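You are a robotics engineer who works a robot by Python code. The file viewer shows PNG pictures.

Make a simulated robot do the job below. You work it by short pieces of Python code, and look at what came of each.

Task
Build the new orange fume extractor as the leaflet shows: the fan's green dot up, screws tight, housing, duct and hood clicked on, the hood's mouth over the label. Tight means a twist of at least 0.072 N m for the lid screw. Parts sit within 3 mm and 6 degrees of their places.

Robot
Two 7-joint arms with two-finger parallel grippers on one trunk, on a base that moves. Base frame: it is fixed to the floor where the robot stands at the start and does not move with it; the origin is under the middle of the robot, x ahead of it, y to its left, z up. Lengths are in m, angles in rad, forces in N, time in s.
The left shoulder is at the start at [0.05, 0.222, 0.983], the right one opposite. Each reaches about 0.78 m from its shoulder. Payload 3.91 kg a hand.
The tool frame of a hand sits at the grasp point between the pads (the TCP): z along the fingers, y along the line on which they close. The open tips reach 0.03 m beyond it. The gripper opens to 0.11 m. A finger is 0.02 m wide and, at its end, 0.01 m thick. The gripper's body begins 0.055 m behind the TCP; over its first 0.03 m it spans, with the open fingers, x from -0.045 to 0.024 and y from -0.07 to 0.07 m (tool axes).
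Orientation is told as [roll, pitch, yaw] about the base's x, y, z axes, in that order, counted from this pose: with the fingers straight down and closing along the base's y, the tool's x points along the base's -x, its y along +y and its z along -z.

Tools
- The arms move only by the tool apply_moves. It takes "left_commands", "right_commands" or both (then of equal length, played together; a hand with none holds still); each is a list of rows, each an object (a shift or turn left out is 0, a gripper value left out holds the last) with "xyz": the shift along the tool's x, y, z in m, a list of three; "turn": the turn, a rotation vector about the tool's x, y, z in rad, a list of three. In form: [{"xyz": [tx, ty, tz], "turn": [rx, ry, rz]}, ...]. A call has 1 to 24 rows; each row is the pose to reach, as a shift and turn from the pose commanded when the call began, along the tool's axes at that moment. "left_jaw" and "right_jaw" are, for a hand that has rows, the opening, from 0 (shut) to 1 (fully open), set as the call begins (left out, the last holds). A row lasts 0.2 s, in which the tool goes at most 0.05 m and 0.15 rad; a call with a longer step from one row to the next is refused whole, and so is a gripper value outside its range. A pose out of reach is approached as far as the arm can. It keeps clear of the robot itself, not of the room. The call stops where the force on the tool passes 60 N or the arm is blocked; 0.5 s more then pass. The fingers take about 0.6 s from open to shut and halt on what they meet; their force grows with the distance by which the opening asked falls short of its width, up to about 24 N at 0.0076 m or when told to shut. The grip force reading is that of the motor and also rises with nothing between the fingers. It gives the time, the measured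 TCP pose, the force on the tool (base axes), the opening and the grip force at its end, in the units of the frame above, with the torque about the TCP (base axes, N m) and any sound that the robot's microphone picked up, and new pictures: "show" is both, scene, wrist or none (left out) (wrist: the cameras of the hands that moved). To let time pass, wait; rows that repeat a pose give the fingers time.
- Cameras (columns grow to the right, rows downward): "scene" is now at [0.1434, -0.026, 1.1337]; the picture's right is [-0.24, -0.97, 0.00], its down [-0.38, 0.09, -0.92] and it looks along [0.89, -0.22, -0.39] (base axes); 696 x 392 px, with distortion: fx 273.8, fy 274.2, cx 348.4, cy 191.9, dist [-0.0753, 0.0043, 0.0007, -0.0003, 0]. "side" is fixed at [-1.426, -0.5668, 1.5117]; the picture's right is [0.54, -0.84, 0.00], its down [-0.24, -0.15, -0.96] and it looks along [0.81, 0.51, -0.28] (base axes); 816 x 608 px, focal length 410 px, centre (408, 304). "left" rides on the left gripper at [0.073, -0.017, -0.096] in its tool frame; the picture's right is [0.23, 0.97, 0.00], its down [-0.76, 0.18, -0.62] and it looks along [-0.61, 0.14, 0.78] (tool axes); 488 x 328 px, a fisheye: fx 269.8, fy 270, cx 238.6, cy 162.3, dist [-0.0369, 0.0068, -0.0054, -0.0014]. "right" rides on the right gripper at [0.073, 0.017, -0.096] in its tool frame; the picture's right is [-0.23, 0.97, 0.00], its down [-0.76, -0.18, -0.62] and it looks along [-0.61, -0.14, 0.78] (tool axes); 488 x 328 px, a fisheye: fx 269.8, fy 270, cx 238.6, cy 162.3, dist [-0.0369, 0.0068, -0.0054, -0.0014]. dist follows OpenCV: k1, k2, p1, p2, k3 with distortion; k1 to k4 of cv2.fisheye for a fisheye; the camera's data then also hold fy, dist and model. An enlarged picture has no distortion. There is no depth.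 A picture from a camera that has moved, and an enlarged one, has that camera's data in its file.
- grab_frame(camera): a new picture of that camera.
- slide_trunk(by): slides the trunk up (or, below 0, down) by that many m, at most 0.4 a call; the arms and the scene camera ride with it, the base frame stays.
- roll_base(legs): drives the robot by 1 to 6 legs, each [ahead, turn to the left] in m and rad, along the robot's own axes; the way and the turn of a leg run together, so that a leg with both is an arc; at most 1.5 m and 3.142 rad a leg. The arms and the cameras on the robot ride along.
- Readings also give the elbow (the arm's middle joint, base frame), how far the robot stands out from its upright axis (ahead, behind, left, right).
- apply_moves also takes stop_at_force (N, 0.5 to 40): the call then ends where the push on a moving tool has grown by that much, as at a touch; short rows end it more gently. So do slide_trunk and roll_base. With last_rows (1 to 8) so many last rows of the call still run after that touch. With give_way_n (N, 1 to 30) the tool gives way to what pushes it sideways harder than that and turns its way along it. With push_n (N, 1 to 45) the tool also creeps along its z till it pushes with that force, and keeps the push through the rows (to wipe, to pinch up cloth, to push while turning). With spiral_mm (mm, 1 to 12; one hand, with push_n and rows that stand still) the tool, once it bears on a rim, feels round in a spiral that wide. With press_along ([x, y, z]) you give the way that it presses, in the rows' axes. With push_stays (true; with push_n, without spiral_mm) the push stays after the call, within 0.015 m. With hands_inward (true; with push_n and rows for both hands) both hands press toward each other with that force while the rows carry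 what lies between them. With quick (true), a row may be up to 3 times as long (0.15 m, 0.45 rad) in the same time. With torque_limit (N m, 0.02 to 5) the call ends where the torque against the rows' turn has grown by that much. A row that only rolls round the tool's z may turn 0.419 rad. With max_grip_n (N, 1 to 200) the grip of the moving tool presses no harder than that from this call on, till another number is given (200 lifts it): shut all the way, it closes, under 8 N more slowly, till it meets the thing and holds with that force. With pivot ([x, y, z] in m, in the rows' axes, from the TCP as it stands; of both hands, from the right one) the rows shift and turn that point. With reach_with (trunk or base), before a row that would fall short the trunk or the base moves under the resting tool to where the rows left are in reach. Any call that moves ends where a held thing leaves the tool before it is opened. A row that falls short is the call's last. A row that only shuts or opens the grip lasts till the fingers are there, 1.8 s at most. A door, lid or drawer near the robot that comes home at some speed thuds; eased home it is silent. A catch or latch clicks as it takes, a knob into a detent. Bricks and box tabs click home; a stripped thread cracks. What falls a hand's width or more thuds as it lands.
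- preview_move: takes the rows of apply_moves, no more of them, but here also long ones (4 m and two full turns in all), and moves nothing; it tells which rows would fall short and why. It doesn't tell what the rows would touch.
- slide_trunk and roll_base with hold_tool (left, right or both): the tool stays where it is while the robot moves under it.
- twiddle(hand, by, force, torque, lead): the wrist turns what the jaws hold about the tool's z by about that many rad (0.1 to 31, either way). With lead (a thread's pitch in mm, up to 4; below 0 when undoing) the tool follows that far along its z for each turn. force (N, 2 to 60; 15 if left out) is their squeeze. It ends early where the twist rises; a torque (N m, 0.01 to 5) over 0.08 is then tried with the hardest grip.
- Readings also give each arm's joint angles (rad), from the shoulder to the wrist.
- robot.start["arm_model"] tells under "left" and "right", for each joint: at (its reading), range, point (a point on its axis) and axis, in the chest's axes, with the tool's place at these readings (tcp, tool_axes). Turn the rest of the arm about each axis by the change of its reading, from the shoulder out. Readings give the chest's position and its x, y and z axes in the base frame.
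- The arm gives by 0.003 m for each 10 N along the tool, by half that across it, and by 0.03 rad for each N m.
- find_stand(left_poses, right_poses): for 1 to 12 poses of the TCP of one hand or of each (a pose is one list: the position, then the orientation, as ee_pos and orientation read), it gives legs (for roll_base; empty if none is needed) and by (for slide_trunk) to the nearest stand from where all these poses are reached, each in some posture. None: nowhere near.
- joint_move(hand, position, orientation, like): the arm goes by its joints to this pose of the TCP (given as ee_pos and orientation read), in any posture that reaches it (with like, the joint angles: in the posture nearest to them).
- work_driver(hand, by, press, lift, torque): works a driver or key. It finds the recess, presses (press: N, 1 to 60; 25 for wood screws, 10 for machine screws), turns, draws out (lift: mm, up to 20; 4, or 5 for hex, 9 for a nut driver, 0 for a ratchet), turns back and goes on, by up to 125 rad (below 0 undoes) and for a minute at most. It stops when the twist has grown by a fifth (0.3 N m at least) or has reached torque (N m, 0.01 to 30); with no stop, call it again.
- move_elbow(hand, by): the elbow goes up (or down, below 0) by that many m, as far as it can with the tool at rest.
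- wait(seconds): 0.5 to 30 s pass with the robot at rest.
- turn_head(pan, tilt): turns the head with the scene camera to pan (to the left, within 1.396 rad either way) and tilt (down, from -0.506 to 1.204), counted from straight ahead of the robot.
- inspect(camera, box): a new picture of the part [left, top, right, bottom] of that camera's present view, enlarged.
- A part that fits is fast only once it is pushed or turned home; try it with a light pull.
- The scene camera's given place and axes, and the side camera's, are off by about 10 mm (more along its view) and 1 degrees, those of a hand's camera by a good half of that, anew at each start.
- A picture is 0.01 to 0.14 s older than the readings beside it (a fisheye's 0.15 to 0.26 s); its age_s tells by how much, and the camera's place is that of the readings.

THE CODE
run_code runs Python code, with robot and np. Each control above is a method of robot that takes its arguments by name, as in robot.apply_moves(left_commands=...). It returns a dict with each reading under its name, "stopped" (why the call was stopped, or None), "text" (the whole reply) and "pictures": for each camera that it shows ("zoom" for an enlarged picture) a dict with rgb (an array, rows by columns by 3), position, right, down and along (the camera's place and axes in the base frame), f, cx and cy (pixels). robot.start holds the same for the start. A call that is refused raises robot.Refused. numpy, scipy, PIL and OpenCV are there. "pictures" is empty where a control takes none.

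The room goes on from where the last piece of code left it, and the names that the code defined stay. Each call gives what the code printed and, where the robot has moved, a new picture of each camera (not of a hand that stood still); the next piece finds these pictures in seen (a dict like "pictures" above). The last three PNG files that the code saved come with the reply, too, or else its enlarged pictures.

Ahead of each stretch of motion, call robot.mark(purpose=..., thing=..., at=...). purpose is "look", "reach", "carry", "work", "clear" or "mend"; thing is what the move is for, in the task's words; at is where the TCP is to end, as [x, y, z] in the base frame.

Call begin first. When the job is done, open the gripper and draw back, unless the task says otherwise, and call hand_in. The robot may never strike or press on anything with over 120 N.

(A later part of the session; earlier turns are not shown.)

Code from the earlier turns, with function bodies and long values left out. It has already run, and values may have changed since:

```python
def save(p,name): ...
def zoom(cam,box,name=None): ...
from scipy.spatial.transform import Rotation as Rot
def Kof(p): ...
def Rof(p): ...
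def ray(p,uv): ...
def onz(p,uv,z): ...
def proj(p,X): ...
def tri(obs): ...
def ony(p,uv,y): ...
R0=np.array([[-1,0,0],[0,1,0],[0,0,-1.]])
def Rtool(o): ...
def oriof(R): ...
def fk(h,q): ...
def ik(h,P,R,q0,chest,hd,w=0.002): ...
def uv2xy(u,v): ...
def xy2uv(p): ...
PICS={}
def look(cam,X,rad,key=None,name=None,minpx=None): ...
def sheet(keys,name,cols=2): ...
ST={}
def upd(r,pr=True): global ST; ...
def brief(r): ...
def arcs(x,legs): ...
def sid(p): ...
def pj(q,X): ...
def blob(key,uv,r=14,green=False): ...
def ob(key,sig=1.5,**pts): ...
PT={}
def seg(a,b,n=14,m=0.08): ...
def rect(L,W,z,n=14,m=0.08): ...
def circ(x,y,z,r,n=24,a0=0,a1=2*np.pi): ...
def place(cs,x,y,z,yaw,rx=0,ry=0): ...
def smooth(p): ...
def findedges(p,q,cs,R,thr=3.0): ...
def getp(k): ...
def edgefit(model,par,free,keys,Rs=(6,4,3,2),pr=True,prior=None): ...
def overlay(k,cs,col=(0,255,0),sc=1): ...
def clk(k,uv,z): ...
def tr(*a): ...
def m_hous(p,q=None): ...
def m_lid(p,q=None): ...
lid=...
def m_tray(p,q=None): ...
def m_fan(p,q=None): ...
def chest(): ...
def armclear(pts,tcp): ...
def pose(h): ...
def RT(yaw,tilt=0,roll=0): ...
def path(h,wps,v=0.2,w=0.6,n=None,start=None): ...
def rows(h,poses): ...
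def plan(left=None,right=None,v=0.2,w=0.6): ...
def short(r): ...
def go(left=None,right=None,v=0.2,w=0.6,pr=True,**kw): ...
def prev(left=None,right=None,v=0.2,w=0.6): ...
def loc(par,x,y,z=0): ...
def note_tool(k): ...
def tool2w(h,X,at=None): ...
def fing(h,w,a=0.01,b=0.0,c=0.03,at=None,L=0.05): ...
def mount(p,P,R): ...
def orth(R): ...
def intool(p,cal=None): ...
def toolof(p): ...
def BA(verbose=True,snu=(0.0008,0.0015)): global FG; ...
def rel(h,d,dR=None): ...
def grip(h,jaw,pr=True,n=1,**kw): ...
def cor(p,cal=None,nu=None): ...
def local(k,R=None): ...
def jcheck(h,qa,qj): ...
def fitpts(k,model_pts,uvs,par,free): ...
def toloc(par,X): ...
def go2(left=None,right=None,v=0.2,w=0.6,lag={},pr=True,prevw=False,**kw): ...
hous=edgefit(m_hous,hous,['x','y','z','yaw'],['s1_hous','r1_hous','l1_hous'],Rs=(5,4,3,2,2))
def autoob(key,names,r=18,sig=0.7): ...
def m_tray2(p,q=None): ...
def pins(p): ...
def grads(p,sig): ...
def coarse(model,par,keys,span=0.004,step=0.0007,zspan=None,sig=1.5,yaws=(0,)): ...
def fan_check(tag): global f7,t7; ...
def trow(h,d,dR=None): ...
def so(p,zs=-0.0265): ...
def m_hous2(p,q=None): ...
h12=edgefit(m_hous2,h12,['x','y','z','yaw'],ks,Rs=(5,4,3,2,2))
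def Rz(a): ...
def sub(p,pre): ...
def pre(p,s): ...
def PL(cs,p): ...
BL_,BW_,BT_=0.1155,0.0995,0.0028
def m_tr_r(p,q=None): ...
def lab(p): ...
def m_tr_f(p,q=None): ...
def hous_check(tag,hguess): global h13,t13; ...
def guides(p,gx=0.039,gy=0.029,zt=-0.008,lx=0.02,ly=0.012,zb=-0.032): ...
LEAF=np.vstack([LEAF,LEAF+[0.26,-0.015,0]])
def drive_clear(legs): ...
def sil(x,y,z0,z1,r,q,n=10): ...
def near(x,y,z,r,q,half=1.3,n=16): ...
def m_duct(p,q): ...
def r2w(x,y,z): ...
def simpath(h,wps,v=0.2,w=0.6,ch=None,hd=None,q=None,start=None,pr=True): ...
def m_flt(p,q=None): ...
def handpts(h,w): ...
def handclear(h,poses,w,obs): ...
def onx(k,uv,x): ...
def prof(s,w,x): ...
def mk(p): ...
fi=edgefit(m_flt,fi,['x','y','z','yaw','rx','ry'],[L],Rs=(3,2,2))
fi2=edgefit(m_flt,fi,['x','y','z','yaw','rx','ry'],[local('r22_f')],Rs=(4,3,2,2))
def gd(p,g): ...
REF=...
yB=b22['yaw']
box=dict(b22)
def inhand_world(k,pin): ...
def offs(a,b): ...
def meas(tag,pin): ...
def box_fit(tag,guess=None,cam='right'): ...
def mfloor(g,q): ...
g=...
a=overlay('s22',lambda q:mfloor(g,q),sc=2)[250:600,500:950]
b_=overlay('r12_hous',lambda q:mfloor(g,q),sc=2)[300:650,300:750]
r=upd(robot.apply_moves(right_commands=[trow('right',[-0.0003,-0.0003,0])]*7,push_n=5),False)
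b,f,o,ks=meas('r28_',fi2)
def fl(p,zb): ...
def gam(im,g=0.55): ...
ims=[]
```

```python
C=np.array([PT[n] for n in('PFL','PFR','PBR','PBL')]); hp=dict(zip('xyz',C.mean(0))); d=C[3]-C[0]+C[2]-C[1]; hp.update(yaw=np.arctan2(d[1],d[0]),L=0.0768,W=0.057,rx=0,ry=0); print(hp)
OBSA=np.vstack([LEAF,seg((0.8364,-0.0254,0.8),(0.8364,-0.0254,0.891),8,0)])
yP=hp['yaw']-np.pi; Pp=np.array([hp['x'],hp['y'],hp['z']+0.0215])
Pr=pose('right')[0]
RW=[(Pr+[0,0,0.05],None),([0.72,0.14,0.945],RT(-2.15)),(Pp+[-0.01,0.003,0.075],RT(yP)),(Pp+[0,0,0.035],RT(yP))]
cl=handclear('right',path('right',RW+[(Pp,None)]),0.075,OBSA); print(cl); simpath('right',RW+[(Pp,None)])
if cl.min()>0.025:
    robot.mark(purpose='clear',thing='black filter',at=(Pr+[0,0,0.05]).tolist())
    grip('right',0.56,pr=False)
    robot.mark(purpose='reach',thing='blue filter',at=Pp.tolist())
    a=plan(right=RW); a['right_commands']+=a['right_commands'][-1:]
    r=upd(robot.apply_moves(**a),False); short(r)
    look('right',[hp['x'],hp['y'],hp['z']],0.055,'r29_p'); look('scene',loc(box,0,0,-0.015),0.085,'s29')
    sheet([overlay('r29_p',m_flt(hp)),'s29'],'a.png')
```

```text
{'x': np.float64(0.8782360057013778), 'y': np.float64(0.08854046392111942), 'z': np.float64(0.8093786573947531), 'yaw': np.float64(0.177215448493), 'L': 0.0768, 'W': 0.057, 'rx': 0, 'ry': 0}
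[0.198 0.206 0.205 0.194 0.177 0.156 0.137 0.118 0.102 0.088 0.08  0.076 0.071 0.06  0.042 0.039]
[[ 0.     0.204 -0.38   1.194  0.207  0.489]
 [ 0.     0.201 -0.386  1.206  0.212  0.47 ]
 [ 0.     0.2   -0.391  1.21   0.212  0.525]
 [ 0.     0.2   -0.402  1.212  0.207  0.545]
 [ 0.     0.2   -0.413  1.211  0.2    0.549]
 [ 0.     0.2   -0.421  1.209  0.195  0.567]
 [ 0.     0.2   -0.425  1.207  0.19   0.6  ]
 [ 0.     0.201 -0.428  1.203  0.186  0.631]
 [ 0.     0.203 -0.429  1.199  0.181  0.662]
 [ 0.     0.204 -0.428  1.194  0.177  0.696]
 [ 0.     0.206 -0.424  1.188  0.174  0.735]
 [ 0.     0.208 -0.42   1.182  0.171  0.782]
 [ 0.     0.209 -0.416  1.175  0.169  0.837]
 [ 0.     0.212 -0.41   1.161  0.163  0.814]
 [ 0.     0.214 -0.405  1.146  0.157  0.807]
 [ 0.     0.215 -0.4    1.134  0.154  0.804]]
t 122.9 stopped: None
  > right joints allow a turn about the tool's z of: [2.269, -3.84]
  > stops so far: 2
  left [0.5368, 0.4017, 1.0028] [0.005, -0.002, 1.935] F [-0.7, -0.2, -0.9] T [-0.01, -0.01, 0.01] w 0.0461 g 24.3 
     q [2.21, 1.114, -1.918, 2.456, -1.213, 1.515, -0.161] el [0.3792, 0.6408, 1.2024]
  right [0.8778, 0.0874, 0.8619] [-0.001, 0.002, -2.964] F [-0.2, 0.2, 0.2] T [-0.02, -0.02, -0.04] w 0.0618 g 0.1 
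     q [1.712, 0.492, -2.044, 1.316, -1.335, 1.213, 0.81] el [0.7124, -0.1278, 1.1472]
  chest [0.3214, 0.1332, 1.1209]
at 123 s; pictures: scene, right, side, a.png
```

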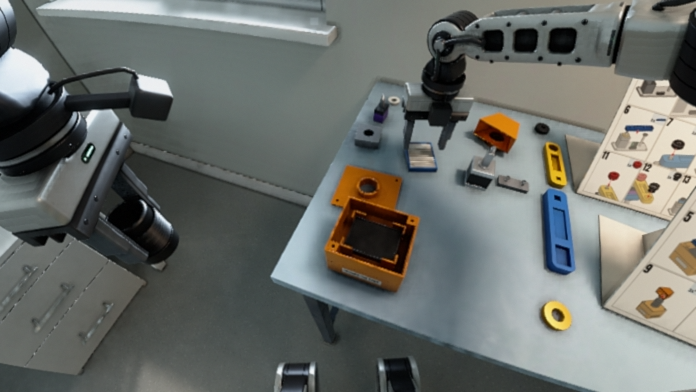

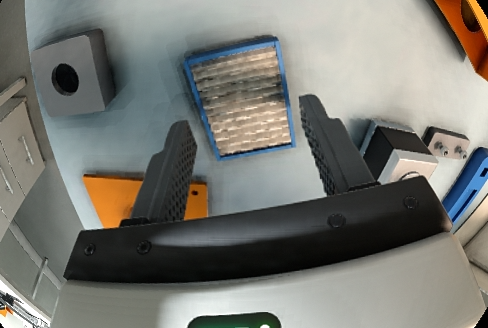

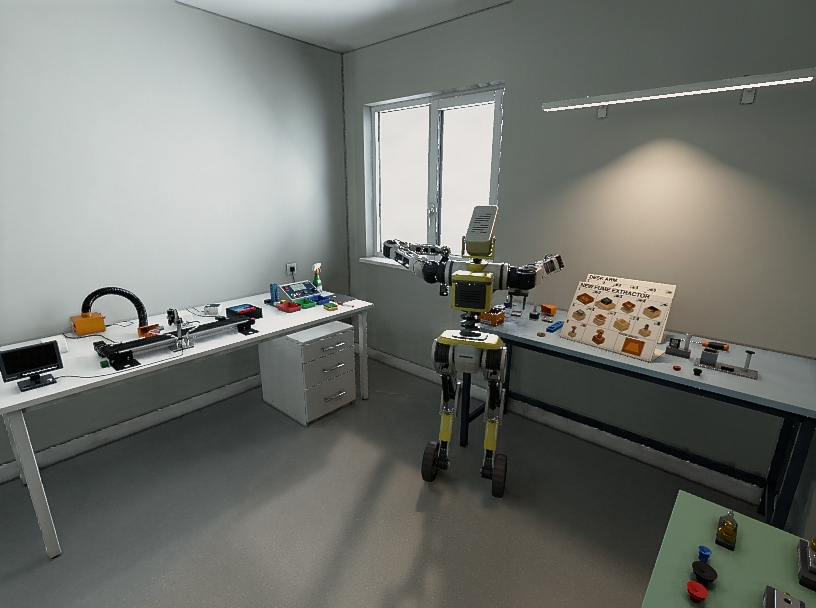

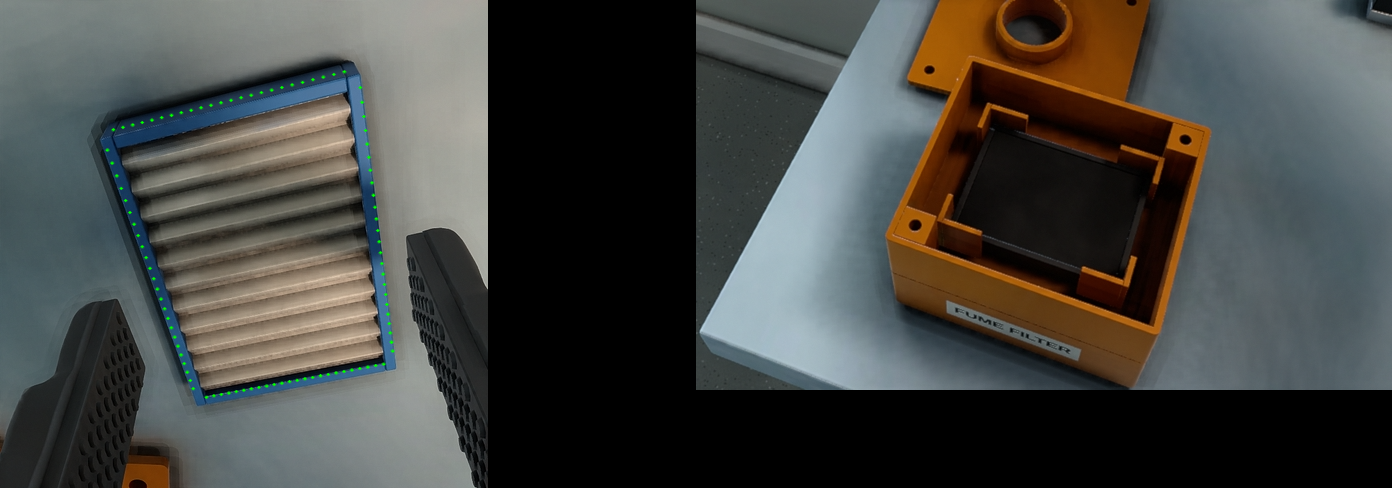

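```python
p29=fitpts('r29_p',[(0.0384,0.0285,0),(0.0384,-0.0285,0),(-0.0384,-0.0285,0),(-0.0384,0.0285,0)],[(100,138),(360,76),(396,368),(197,405)],hp,['x','y','z','yaw'])
p29=edgefit(m_flt,p29,['x','y','z','yaw','L'],['r29_p'],Rs=(3,2,2))
Pt,Rt=toolof('r29_p'); print(Pt,oriof(Rt))
look('right',(PT['SC1']+PT['SC2'])/2,0.035,'r29_s')
d=np.array([p29['x']-Pt[0],p29['y']-Pt[1],p29['z']+0.022-Pt[2]]); dy=p29['yaw']-np.pi-oriof(Rt)[2]; print(d,dy)
if np.abs(d[:2]).max()<0.005 and -0.036<d[2]<-0.025:
    go(right=[rel('right',[d[0],d[1],d[2]*0.4],Rz(dy)),rel('right',d,Rz(dy))],v=0.05,pr=False,right_jaw=0.65)
    print(ST['stopped'],ST['right_ee_pos'],ST['right_ft_force'])
    grip('right',0.0)
    if 0.053<ST['right_grip_width']<0.06:
        Pm=np.array([box['x'],box['y'],0.904]); robot.mark(purpose='carry',thing='blue filter',at=[box['x'],box['y'],0.884])
        a=plan(right=[rel('right',[0,0.002,0.05]),([0.76,0.13,0.935],RT(-2.3)),(Pm+[0.003,0,0.025],RT(yB)),(Pm,RT(yB))]); a['right_commands']+=a['right_commands'][-1:]*2
        r=upd(robot.apply_moves(**a),False); short(r)
        look('right',tool2w('right',[0,0,0.022]),0.052,'r30_f')
        L=local('r30_f'); pi_=coarse(m_flt,dict(fi2,L=p29['L'],z=-0.022,rx=0,ry=0),[L],span=0.003,step=0.0005); pi_=edgefit(m_flt,pi_,['x','y','z','yaw','rx','ry'],[L],Rs=(4,3,2,2))
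        b,f,o,ks=meas('r30_',pi_)
        sheet([overlay(L,m_flt(pi_)),overlay(ks[0],m_flt(f)+m_hous2(b))],'a.png')
```

```text
pts rms 0.75
{'x': 0.8781, 'y': 0.0884, 'z': 0.8127, 'yaw': 0.1774, 'L': 0.0764, 'W': 0.057, 'rx': 0.0, 'ry': 0.0} n 96 med 0.08
[0.8791 0.0883 0.8638] [-0.0027  0.0014 -2.9622]
[-0.0011  0.0001 -0.0291] -0.0019234683573752243
None [0.8766, 0.0873, 0.8337] [-0.4, 0.1, -0.4]
t 125.2 stopped: None
  > right joints allow a turn about the tool's z of: [2.269, -3.84]
  > stops so far: 2
  left [0.5369, 0.4017, 1.0027] [0.009, -0.002, 1.935] F [0.8, -0.5, -0.4] T [0.02, -0.02, 0.01] w 0.0461 g 24.1 
     q [2.208, 1.114, -1.918, 2.457, -1.215, 1.515, -0.161] el [0.3792, 0.6408, 1.2024]
  right [0.8774, 0.0875, 0.834] [-0.001, 0.002, -2.964] F [-0.3, -0.8, 0.7] T [-0.02, -0.03, -0.04] w 0.0567 g 24.2 
     q [1.665, 0.471, -2.077, 1.293, -1.347, 1.15, 0.81] el [0.7134, -0.1246, 1.1367]
  chest [0.3214, 0.1332, 1.1211]
t 128.7 stopped: None
  > right joints allow a turn about the tool's z of: [2.967, -3.491]
  > stops so far: 2
  left [0.5369, 0.4017, 1.0027] [0.009, -0.002, 1.935] F [-0.7, -0.4, -1.1] T [-0.03, 0.01, 0.0] w 0.0461 g 24.3 
     q [2.213, 1.114, -1.915, 2.454, -1.208, 1.518, -0.162] el [0.377, 0.6418, 1.2035]
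  right [0.6422, 0.1613, 0.9021] [0.0, 0.004, -1.739] F [0.8, -0.2, -1.2] T [0.02, 0.0, 0.0] w 0.0567 g 24.1 
     q [1.871, 0.396, -1.957, 2.122, -1.468, 1.199, 0.487] el [0.7072, -0.1004, 1.1947]
  chest [0.3202, 0.134, 1.1189]
{'x': -0.0032, 'y': 0.0001, 'z': -0.0219, 'yaw': 0.0035, 'L': 0.0764, 'W': 0.057, 'rx': 0.0021, 'ry': -0.011} n 95 med 0.11
r30_ off [ -2.27  -3.28 -12.91] dyaw -0.0057 tilt 0.0026 -0.0059 box [0.6416, 0.1614, 0.8689] read [0.6422, 0.1613, 0.9021]
at 129 s; pictures: scene, right, side, a.png
```

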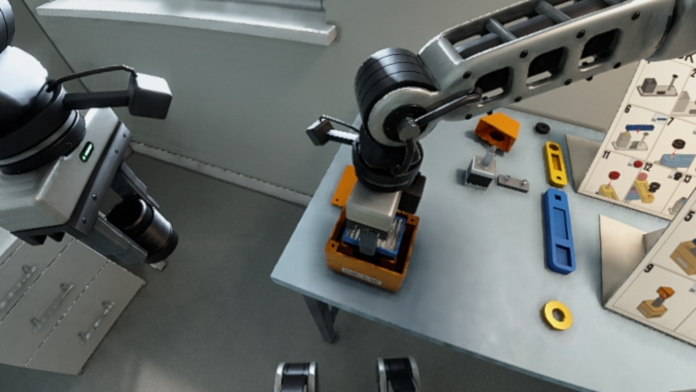

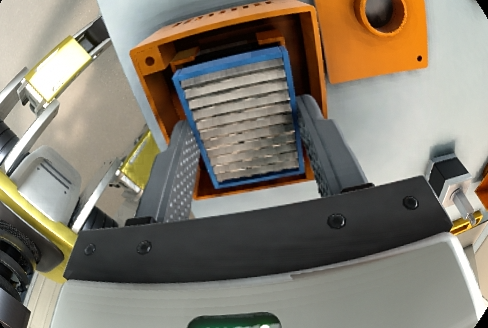

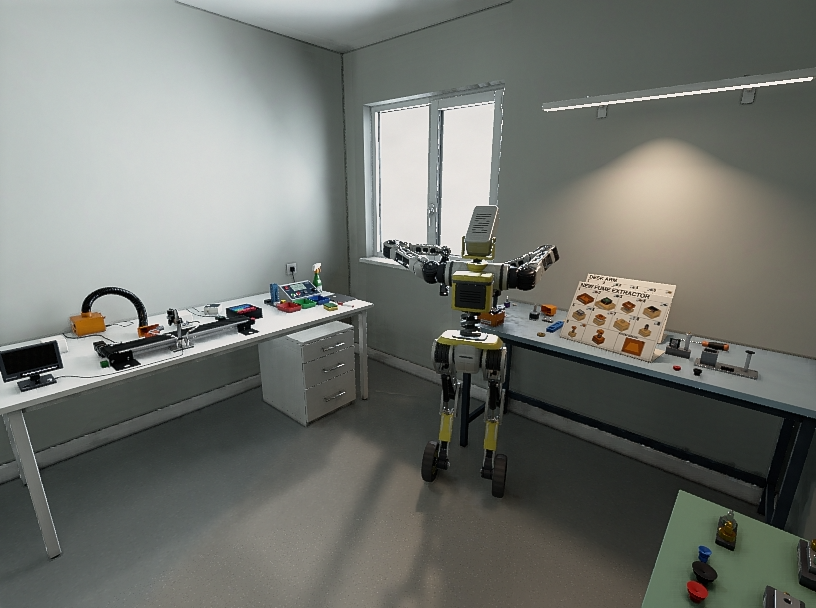

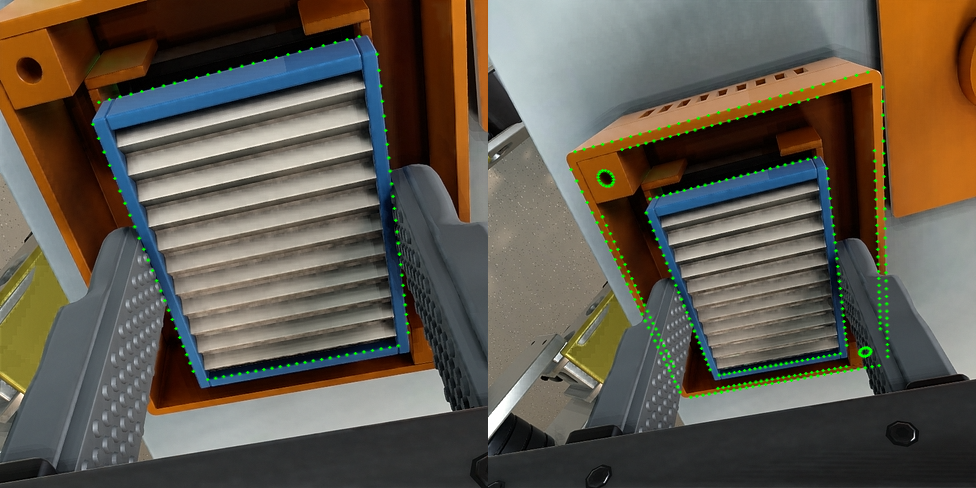

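```python
pi_=fitpts(L,[(-0.0383,-0.0285,0),(-0.0383,0.0285,0),(0.0383,0.0285,0),(0.0383,-0.0285,0)],[(93,124),(377,55),(408,352),(200,388)],pi_,['x','y','z','yaw','rx','ry'])
pi_=edgefit(m_flt,pi_,['x','y','z','yaw','rx','ry'],[L],Rs=(3,2,2))
f=inhand_world(ks[0],pi_); o=offs(b,f); print(1000*o,b['yaw']-f['yaw'],f['rx'],f['ry'])
sheet([overlay(L,m_flt(pi_)),overlay(ks[1],m_flt(f)+m_hous2(b))],'a.png')
```

```text
pts rms 0.16
{'x': 0.0002, 'y': 0.0001, 'z': -0.022, 'yaw': 0.0027, 'L': 0.0764, 'W': 0.057, 'rx': 0.0016, 'ry': 0.0013} n 96 med 0.12
[ -1.6804   0.1286 -12.7372] -0.0049463298383072285 0.002029648870580658 0.0064170049845238
at 129 s; pictures: a.png
```

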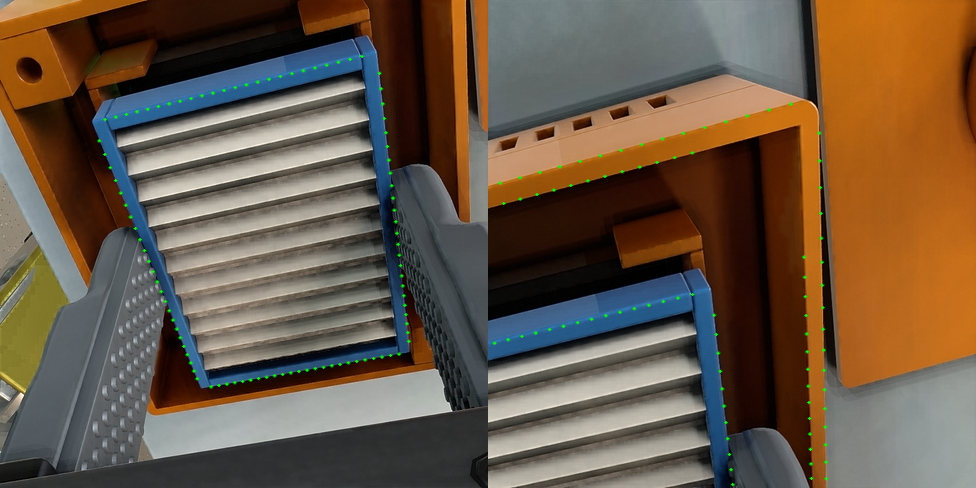

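```python
def nudge(h,d,dyaw=0,n=3,hold=2,**kw):
    d=np.array(d,float)
    rw=[trow(h,[d[0]*min(1,(i+1)/max(1,n-1)),d[1]*min(1,(i+1)/max(1,n-1)),d[2]*(i+1)/n],Rz(dyaw*min(1,(i+1)/max(1,n-1)))) for i in range(n)]
    r=upd(robot.apply_moves(**{h+'_commands':rw+rw[-1:]*hold},**kw),False)
    if r['stopped'] or 'heard' in r['text']: short(r)
    return r
o0=o; d=np.array([o[0],o[1],-0.0035]); nudge('right',d,-0.004)
b,f,o,ks=meas('r31_',pi_); print('cmd',1000*d,'done',1000*(o0-o))
if np.hypot(o[0],o[1])<1.5e-3:
    robot.mark(purpose='work',thing='blue filter',at=[box['x'],box['y'],0.886])
    d=np.array([o[0],o[1],0])*0.8
    r=upd(robot.apply_moves(right_commands=[trow('right',d*0.6)]+[trow('right',d)]*11,push_n=4),False); short(r)
    b,f,o,ks=meas('r32_',pi_)
sheet([overlay(k,m_flt(f)+m_hous2(b)) for k in ks[:2]],'a.png')
```

```text
r31_ off [ 0.62  0.34 -9.55] dyaw -0.0036 tilt 0.0023 0.0062 box [0.6419, 0.1617, 0.8675] read [0.6404, 0.1598, 0.9004]
cmd [-1.6804  0.1286 -3.5   ] done [-2.3017 -0.214  -3.1849]
t 132.4 stopped: None
  > right joints allow a turn about the tool's z of: [2.443, -3.491]
  > stops so far: 2
  left [0.5367, 0.4017, 1.0029] [0.005, -0.001, 1.935] F [0.3, -0.4, -0.2] T [0.01, 0.0, -0.02] w 0.0461 g 24.1 
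     q [2.211, 1.114, -1.915, 2.456, -1.208, 1.517, -0.162] el [0.377, 0.6418, 1.2035]
  right [0.6418, 0.1622, 0.8848] [0.0, 0.003, -1.739] F [-0.7, -1.5, 5.6] T [-0.05, 0.1, 0.0] w 0.0567 g 23.9 
     q [1.833, 0.38, -1.986, 2.115, -1.518, 1.175, 0.508] el [0.7119, -0.0998, 1.1836]
  chest [0.32, 0.1339, 1.119]
r32_ off [-0.33 -0.37  5.46] dyaw -0.0035 tilt -0.0004 0.0048 box [0.6416, 0.1607, 0.8668] read [0.6418, 0.1622, 0.8848]
at 132 s; pictures: scene, right, side, a.png
```

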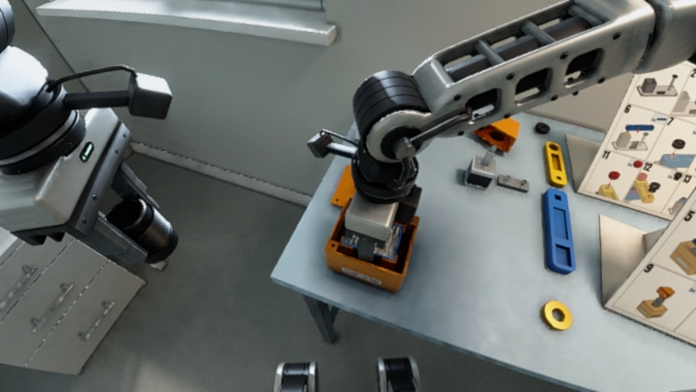

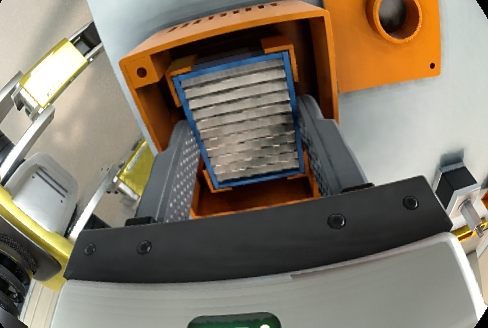

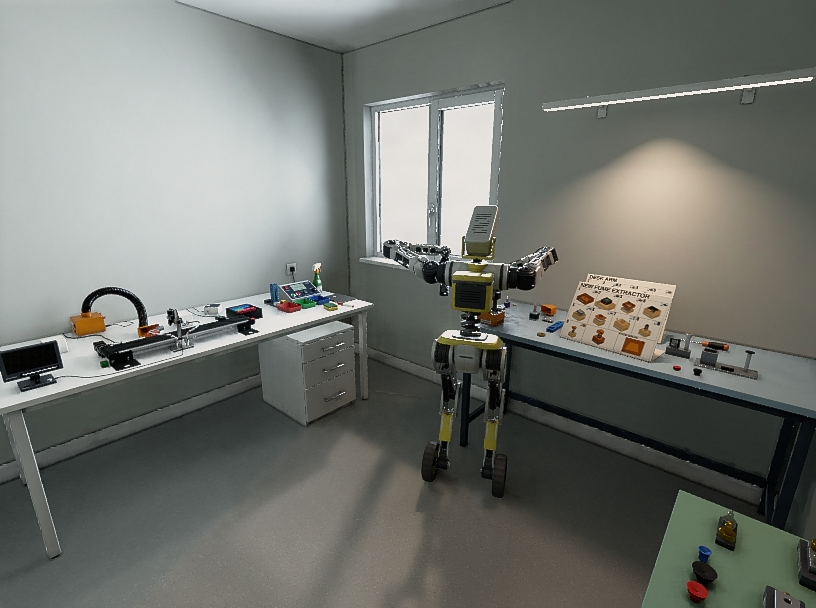

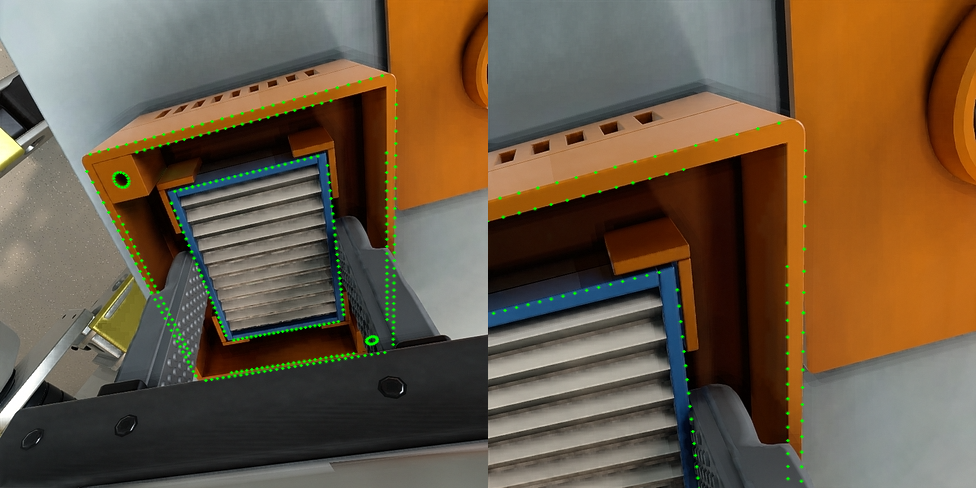

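```python
def goh(h,wps,hold=2,v=0.2,w=0.6,pr=True,**kw):
    a=plan(**{h:wps},v=v,w=w); a[h+'_commands']+=a[h+'_commands'][-1:]*hold
    r=upd(robot.apply_moves(**a,**kw),False)
    if pr or r['stopped']: short(r)
    return r
def m_lid2(p,q=None):
    return PL(rect(p['L'],p['W'],0,n=24,m=0.04)+[circ(s*p['hx'],s*p['hy'],0,p['hr'],24) for s in(1,-1)]+[circ(0,0,p['ch'],p['ro'],40),circ(0,0,p['ch'],p['ri'],40)],p)
lid.update(rx=0,ry=0); lid=coarse(m_lid2,lid,['s1_lid','r1_lid','l1_lid'],span=0.003,step=0.0005,zspan=0.0015)
lid=edgefit(m_lid2,lid,['x','y','z','yaw','ch','ro','ri'],['s1_lid','r1_lid','l1_lid'],Rs=(4,3,2,2))
Pr=pose('right')[0]; robot.mark(purpose='clear',thing='blue filter',at=(Pr+[0,0,0.04]).tolist())
grip('right',0.56,pr=False)
Pl=np.array([lid['x'],lid['y'],lid['z']+0.0325]); robot.mark(purpose='reach',thing='lid',at=Pl.tolist())
goh('right',[(Pr+[0,0,0.035],None),([0.70,0.174,0.93],None),(Pl+[-0.003,0,0.065],RT(lid['yaw'])),(Pl+[0,0,0.03],RT(lid['yaw']))],v=0.15)
look('right',loc(lid,0,0,0),0.08,'r33_h'); look('right',loc(lid,0,0,0.01),0.03,'r33_c'); look('right',loc(lid,-0.045,0.035,0),0.03,'r33_a'); look('scene',loc(box,0,0,-0.015),0.085,'s33')
ks=['r33_h','r33_c','r33_a']; l33=coarse(m_lid2,lid,ks,span=0.003,step=0.0005); l33=edgefit(m_lid2,l33,['x','y','z','yaw','ch','ro','ri'],ks,Rs=(4,3,2,2))
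Pt,Rt=toolof('r33_h'); print(Pt,oriof(Rt))
sheet([overlay(k,m_lid2(l33)) for k in ks]+['s33'],'a.png')
```

```text
{'x': 0.7657, 'y': 0.1852, 'z': 0.8065, 'yaw': -1.6828, 'L': 0.1159, 'W': 0.0998, 'hx': 0.048, 'hy': 0.0399, 'hr': 0.0027, 'ch': 0.014, 'ro': 0.0195, 'ri': 0.0175, 'rx': 0.0, 'ry': 0.0} n 606 med 0.3
t 135.5 stopped: None
  > right joints allow a turn about the tool's z of: [3.142, -2.967]
  > stops so far: 2
  left [0.5367, 0.4017, 1.0028] [0.004, -0.003, 1.935] F [-0.5, -0.5, -0.6] T [0.04, 0.02, 0.03] w 0.0461 g 24.1 
     q [2.211, 1.114, -1.916, 2.456, -1.21, 1.517, -0.161] el [0.377, 0.6418, 1.2035]
  right [0.7667, 0.184, 0.8663] [0.005, -0.003, -1.689] F [0.0, 0.6, 0.1] T [0.03, 0.01, 0.0] w 0.062 g 0.0 
     q [1.719, 0.335, -1.97, 1.62, -1.443, 1.222, 0.016] el [0.7199, -0.0832, 1.1536]
  chest [0.3209, 0.1336, 1.1199]
{'x': 0.7634, 'y': 0.1855, 'z': 0.8075, 'yaw': -1.6846, 'L': 0.1159, 'W': 0.0998, 'hx': 0.048, 'hy': 0.0399, 'hr': 0.0027, 'ch': 0.0144, 'ro': 0.0195, 'ri': 0.0174, 'rx': 0.0, 'ry': 0.0} n 304 med 0.31
[0.7654 0.185  0.8674] [ 0.0029 -0.0042 -1.6908]
at 136 s; pictures: scene, right, side, a.png
```

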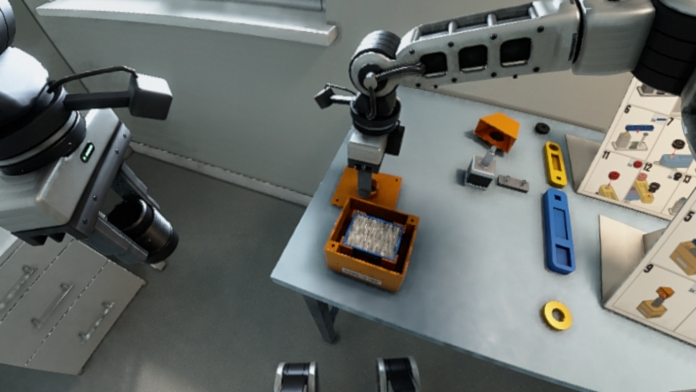

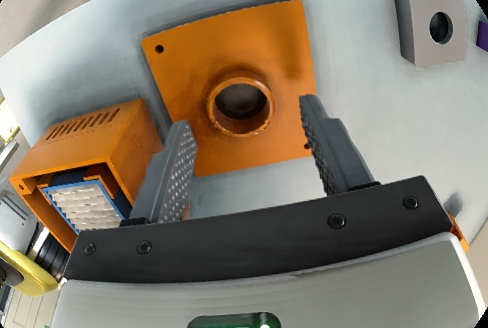

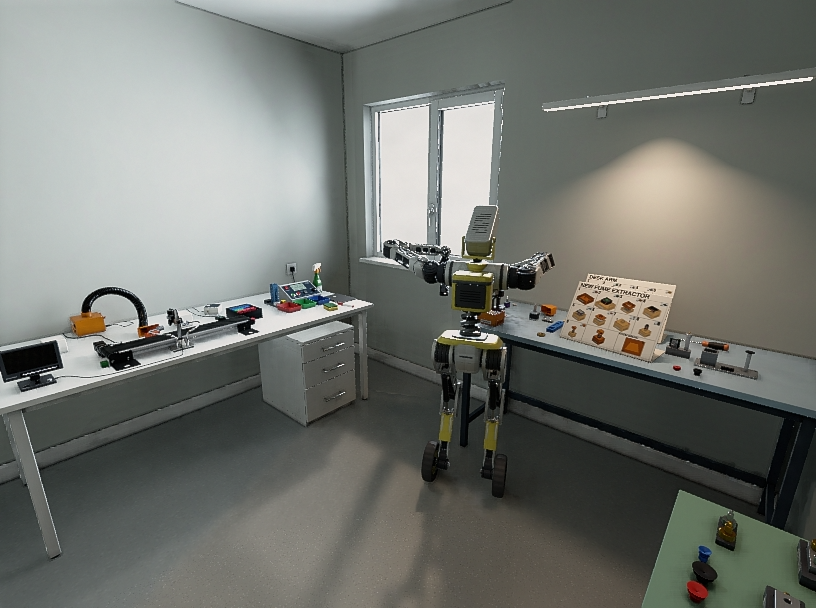

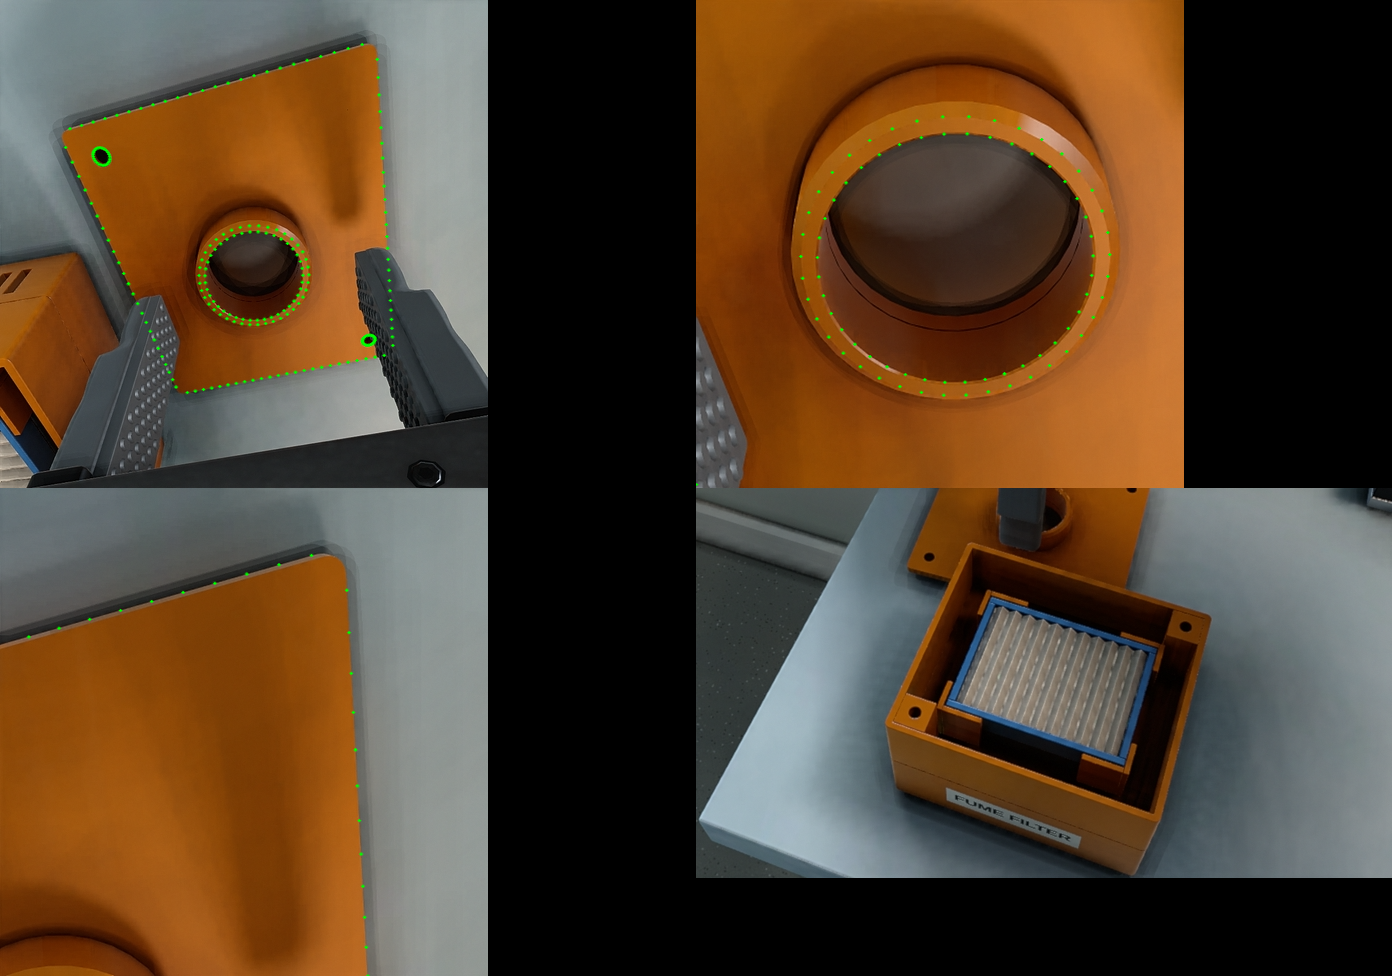

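```python
box=coarse(m_hous2,box,['s33'],zspan=0.0001,span=0.003,step=0.0005); box=edgefit(m_hous2,box,['x','y','yaw'],['s33'],Rs=(4,3,2)); yB=box['yaw']
d=np.array([l33['x']-Pt[0],l33['y']-Pt[1],l33['z']+0.0325-Pt[2]]); dy=l33['yaw']-oriof(Rt)[2]
go(right=[rel('right',[d[0],d[1],d[2]*0.5],Rz(dy)),rel('right',d,Rz(dy))],v=0.05,pr=False,right_jaw=0.5)
print(ST['stopped'],ST['right_ee_pos'],ST['right_ft_force'])
grip('right',0.0)
if 0.037<ST['right_grip_width']<0.043:
    Pm=np.array([box['x'],box['y'],0.9175]); robot.mark(purpose='carry',thing='lid',at=[box['x'],box['y'],0.905])
    goh('right',[rel('right',[0.002,0,0.05]),rel('right',[0,0,0.088]),([0.70,0.172,0.94],RT(yB)),(Pm+[0.003,0,0.015],RT(yB)),(Pm,RT(yB))],v=0.14)
    lg=dict(l33,x=Pm[0],y=Pm[1],z=Pm[2]-0.0325,yaw=yB)
    look('right',loc(lg,-0.005,0,0),0.08,'r34_h'); look('right',loc(lg,0,0,0.01),0.03,'r34_c'); look('right',loc(lg,-0.055,0.035,-0.02),0.035,'r34_a'); look('right',loc(lg,-0.055,-0.035,-0.02),0.035,'r34_b')
    look('scene',loc(box,0,-0.04,-0.005),0.065,'s34')
    ks=['r34_h','r34_c','r34_a','r34_b']; Pt,Rt=toolof('r34_h'); lg.update(zip('xyz',Pt-[0,0,0.0325]))
    lg=coarse(m_lid2,lg,ks,span=0.003,step=0.0005); lg=edgefit(m_lid2,lg,['x','y','z','yaw','rx','ry'],ks,Rs=(4,3,2,2))
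    sheet([overlay(k,m_lid2(lg)) for k in ks],'a.png'); save(overlay('s34',m_lid2(lg),sc=2),'b.png')
```

```text
{'x': 0.6422, 'y': 0.1606, 'z': 0.8681, 'yaw': -1.7394, 'L': 0.1153, 'W': 0.0993, 't': 0.0028, 'hx': 0.0479, 'hy': 0.0399, 'hr': 0.0025, 'rx': 0.0, 'ry': 0.0} n 248 med 0.23
None [0.7626, 0.185, 0.8393] [0.4, 0.1, -0.1]
t 137.7 stopped: None
  > right joints allow a turn about the tool's z of: [2.967, -2.967]
  > stops so far: 2
  left [0.5369, 0.4017, 1.0027] [0.004, -0.003, 1.935] F [0.7, 0.3, -0.3] T [-0.01, -0.02, 0.03] w 0.0461 g 23.9 
     q [2.211, 1.114, -1.916, 2.456, -1.21, 1.517, -0.161] el [0.377, 0.6418, 1.2035]
  right [0.7625, 0.185, 0.8391] [0.003, -0.004, -1.679] F [0.0, 0.0, -0.3] T [0.0, 0.01, -0.02] w 0.041 g 24.0 
     q [1.669, 0.321, -1.995, 1.604, -1.489, 1.18, 0.021] el [0.722, -0.0806, 1.137]
  chest [0.321, 0.1336, 1.1199]
t 140.2 stopped: None
  > right joints allow a turn about the tool's z of: [3.142, -3.491]
  > stops so far: 2
  left [0.5368, 0.4017, 1.0028] [0.004, -0.003, 1.935] F [-0.2, -0.3, 0.5] T [-0.03, -0.03, -0.02] w 0.0461 g 24.3 
     q [2.211, 1.114, -1.916, 2.456, -1.21, 1.517, -0.161] el [0.377, 0.6418, 1.2035]
  right [0.6445, 0.1601, 0.9188] [-0.003, 0.002, -1.743] F [0.0, -0.3, -1.1] T [0.0, 0.0, 0.03] w 0.041 g 24.0 
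     q [1.892, 0.408, -1.927, 2.122, -1.426, 1.229, 0.473] el [0.705, -0.1053, 1.2001]
  chest [0.3209, 0.1335, 1.1198]
{'x': 0.6453, 'y': 0.1605, 'z': 0.8843, 'yaw': -1.7467, 'L': 0.1159, 'W': 0.0998, 'hx': 0.048, 'hy': 0.0399, 'hr': 0.0027, 'ch': 0.0144, 'ro': 0.0195, 'ri': 0.0174, 'rx': -0.0097, 'ry': -0.0004} n 335 med 0.4
at 140 s; pictures: scene, right, side, a.png, b.png
```

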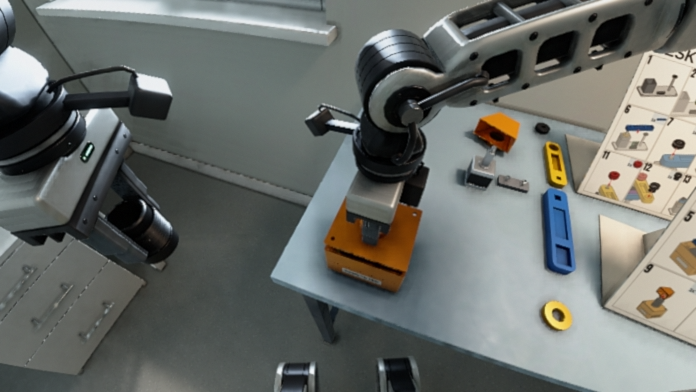

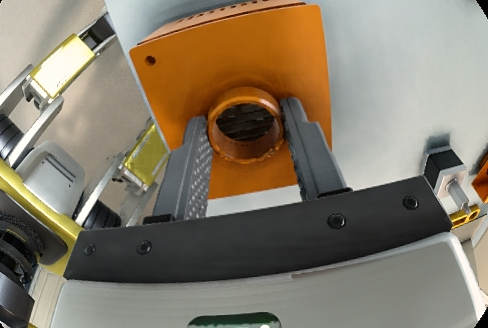

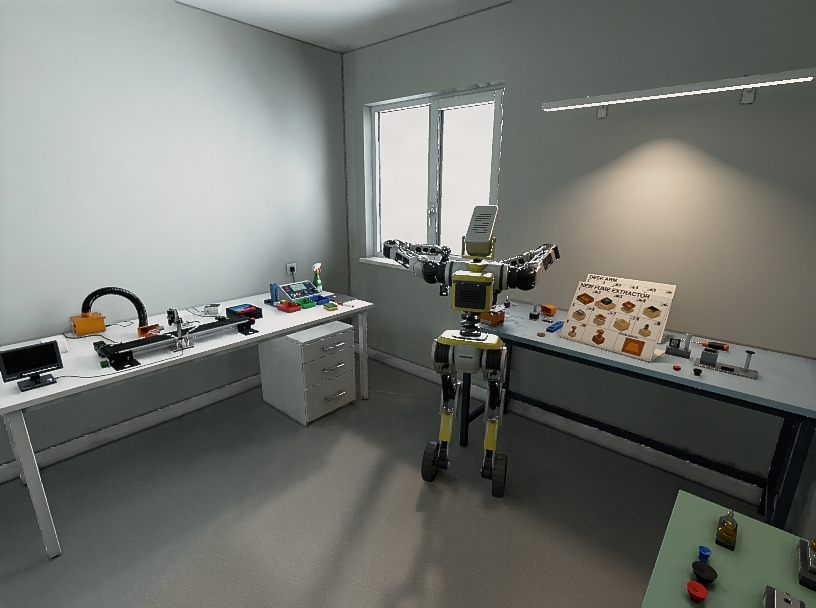

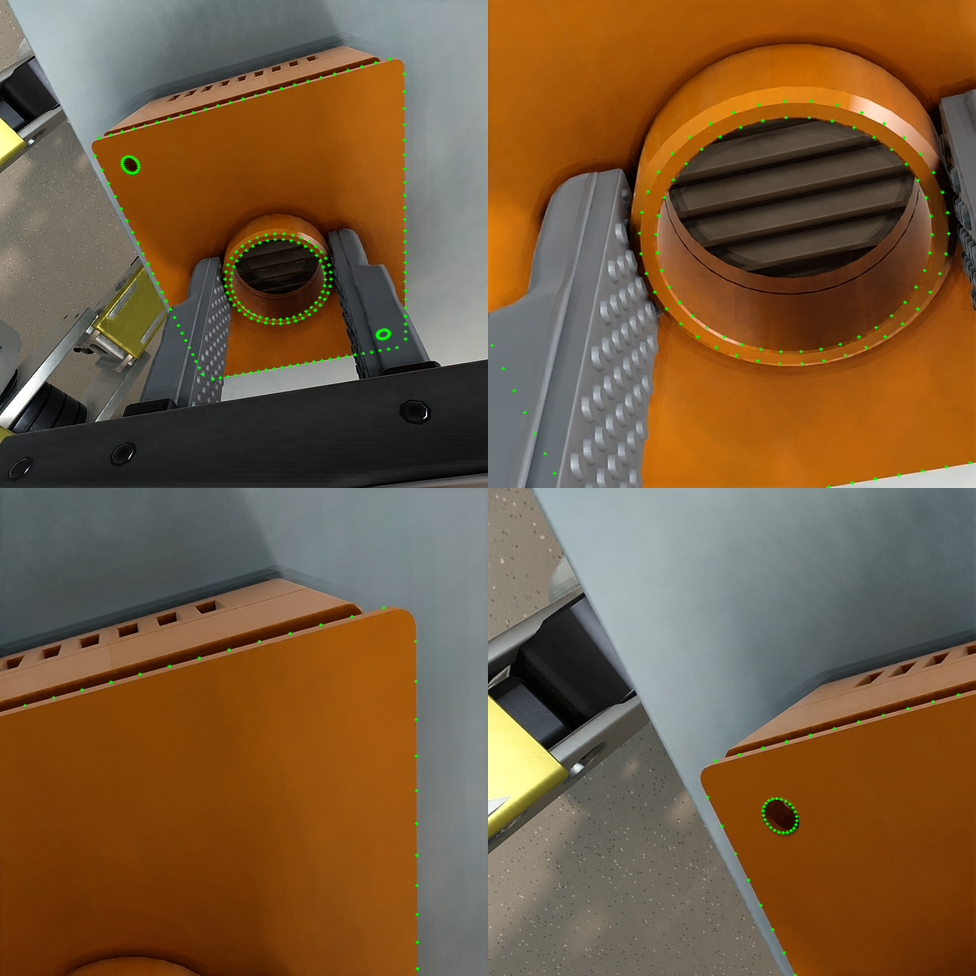

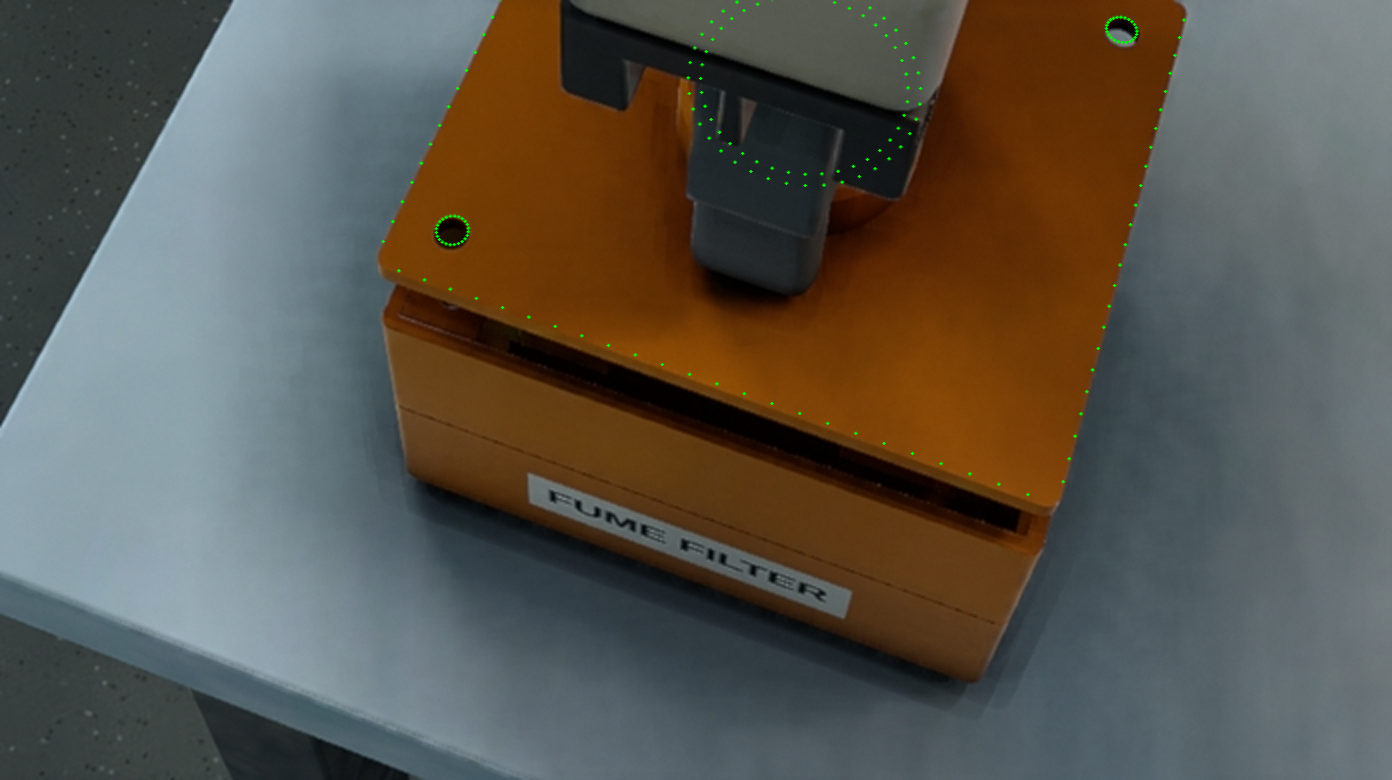

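```python
def boxsil(p,q,z0=-0.002,z1=-0.068,rc=0.003,n=16):
    c=Rot.from_euler('z',-p['yaw']).apply(q['position']-[p['x'],p['y'],p['z']])[:2]; cand=[]
    for a in(1,-1):
        for b in(1,-1):
            m=np.array([a*(BL_/2-rc),b*(BW_/2-rc)]); d=m-c; D=np.linalg.norm(d); an=np.arctan2(d[1],d[0]); be=np.arccos(rc/D)
            for s in(1,-1):
                t=m+rc*np.array([np.cos(an+np.pi+s*be),np.sin(an+np.pi+s*be)]); v=t-c
                cand.append((np.arctan2(-c[0]*v[1]+c[1]*v[0],-c@v),t))
    cand.sort(key=lambda x:x[0])
    return PL([seg((*t,z0),(*t,z1),n,0.02) for _,t in(cand[0],cand[-1])],p)
def m_boxL(p,q): return boxsil(p,q)+PL([seg((-BL_/2,-BW_/2,z),(-BL_/2,BW_/2,z),24,0.05) for z in(0,-0.071)],p)
def m_boxF(p,q): return boxsil(p,q)+PL([seg((-BL_/2,-BW_/2,z),(BL_/2,-BW_/2,z),24,0.05) for z in(0,-0.035)],p)+lab(dict(p,z=p['z']-0.035))
def lid_meas(tag,new=True):
    global lg
    Pr=pose('right')[0]; g=dict(lg,x=Pr[0],y=Pr[1],z=Pr[2]-0.033)
    if new:
        look('right',loc(g,-0.005,0,0),0.08,tag+'h'); look('right',loc(g,0,0,0.01),0.03,tag+'c'); look('right',loc(g,-0.055,0.035,-0.02),0.035,tag+'a'); look('right',loc(g,-0.055,-0.035,-0.02),0.035,tag+'b')
        look('scene',loc(box,0,-0.02,-0.005),0.075,tag+'s')
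    ks=[tag+x for x in 'hcab']
    if new:
        lg=inhand_world(ks[0],li); lg=edgefit(m_lid2,lg,['x','y','z','yaw','rx','ry'],ks,Rs=(4,3,2,2),pr=False)
    kb=[ks[0],ks[2],ks[3]]
    b=coarse(m_boxL,box,kb,span=0.003,step=0.0005,zspan=0.001); b=edgefit(m_boxL,b,['x','y','z','yaw'],kb,Rs=(4,3,2,2),prior={'z':(0.868,0.0005)},pr=False)
    o=offs(b,lg); print('hand cam',(1000*o).round(2),'dyaw',round(b['yaw']-lg['yaw'],4),'tilt',round(lg['rx'],4),round(lg['ry'],4),'box',[round(float(b[k]),4) for k in 'xyz'],'read',ST['right_ee_pos'])
    k=tag+'s'; b2=coarse(m_boxF,box,[k],span=0.002,step=0.0005,zspan=0.0001); b2=edgefit(m_boxF,b2,['x','y','yaw'],[k],Rs=(4,3,2),pr=False)
    mo=lambda p,q=None:m_lid2(p)[:6]
    l2=coarse(mo,dict(lg,z=b2['z']-o[2]),[k],span=0.003,step=0.0005,zspan=0.0001); l2=edgefit(mo,l2,['x','y','yaw'],[k],Rs=(4,3,2),pr=False)
    o2=offs(b2,l2); print('head cam',(1000*o2).round(2),'dyaw',round(b2['yaw']-l2['yaw'],4),[round(float(b2[k]),4) for k in 'xyz'])
    sheet([overlay(ks[2],lambda q:m_boxL(b,q)+m_lid2(lg)),overlay(ks[3],lambda q:m_boxL(b,q)+m_lid2(lg)),overlay(k,lambda q:m_boxF(b2,q)+mo(l2))],'a.png')
    return o,b['yaw']-lg['yaw'],o2
def toinhand(k,w):
    Pt,Rt=toolof(k); M=Rt@R0.T; P=M.T@(np.array([w['x'],w['y'],w['z']])-Pt)
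    e=Rot.from_matrix(M.T@Rot.from_euler('xyz',[w.get('rx',0),w.get('ry',0),w['yaw']]).as_matrix()).as_euler('xyz')
    return dict(w,x=P[0],y=P[1],z=P[2],rx=e[0],ry=e[1],yaw=e[2])
li=toinhand('r34_h',lg); print({k:round(float(v),4) for k,v in li.items()})
PICS['r34_s']=PICS['s34']; o,dy,o2=lid_meas('r34_',False)
```

```text
{'x': -0.0005, 'y': -0.0001, 'z': -0.0323, 'yaw': -0.0038, 'L': 0.1159, 'W': 0.0998, 'hx': 0.048, 'hy': 0.0399, 'hr': 0.0027, 'ch': 0.0144, 'ro': 0.0195, 'ri': 0.0174, 'rx': -0.0067, 'ry': -0.0005}
hand cam [ -2.13   0.01 -15.06] dyaw 0.0065 tilt -0.0097 -0.0004 box [0.6432, 0.1605, 0.8692] read [0.6445, 0.1601, 0.9188]
head cam [ -0.8   -0.09 -14.96] dyaw 0.0185 [0.6425, 0.1606, 0.868]
at 140 s; pictures: a.png
```

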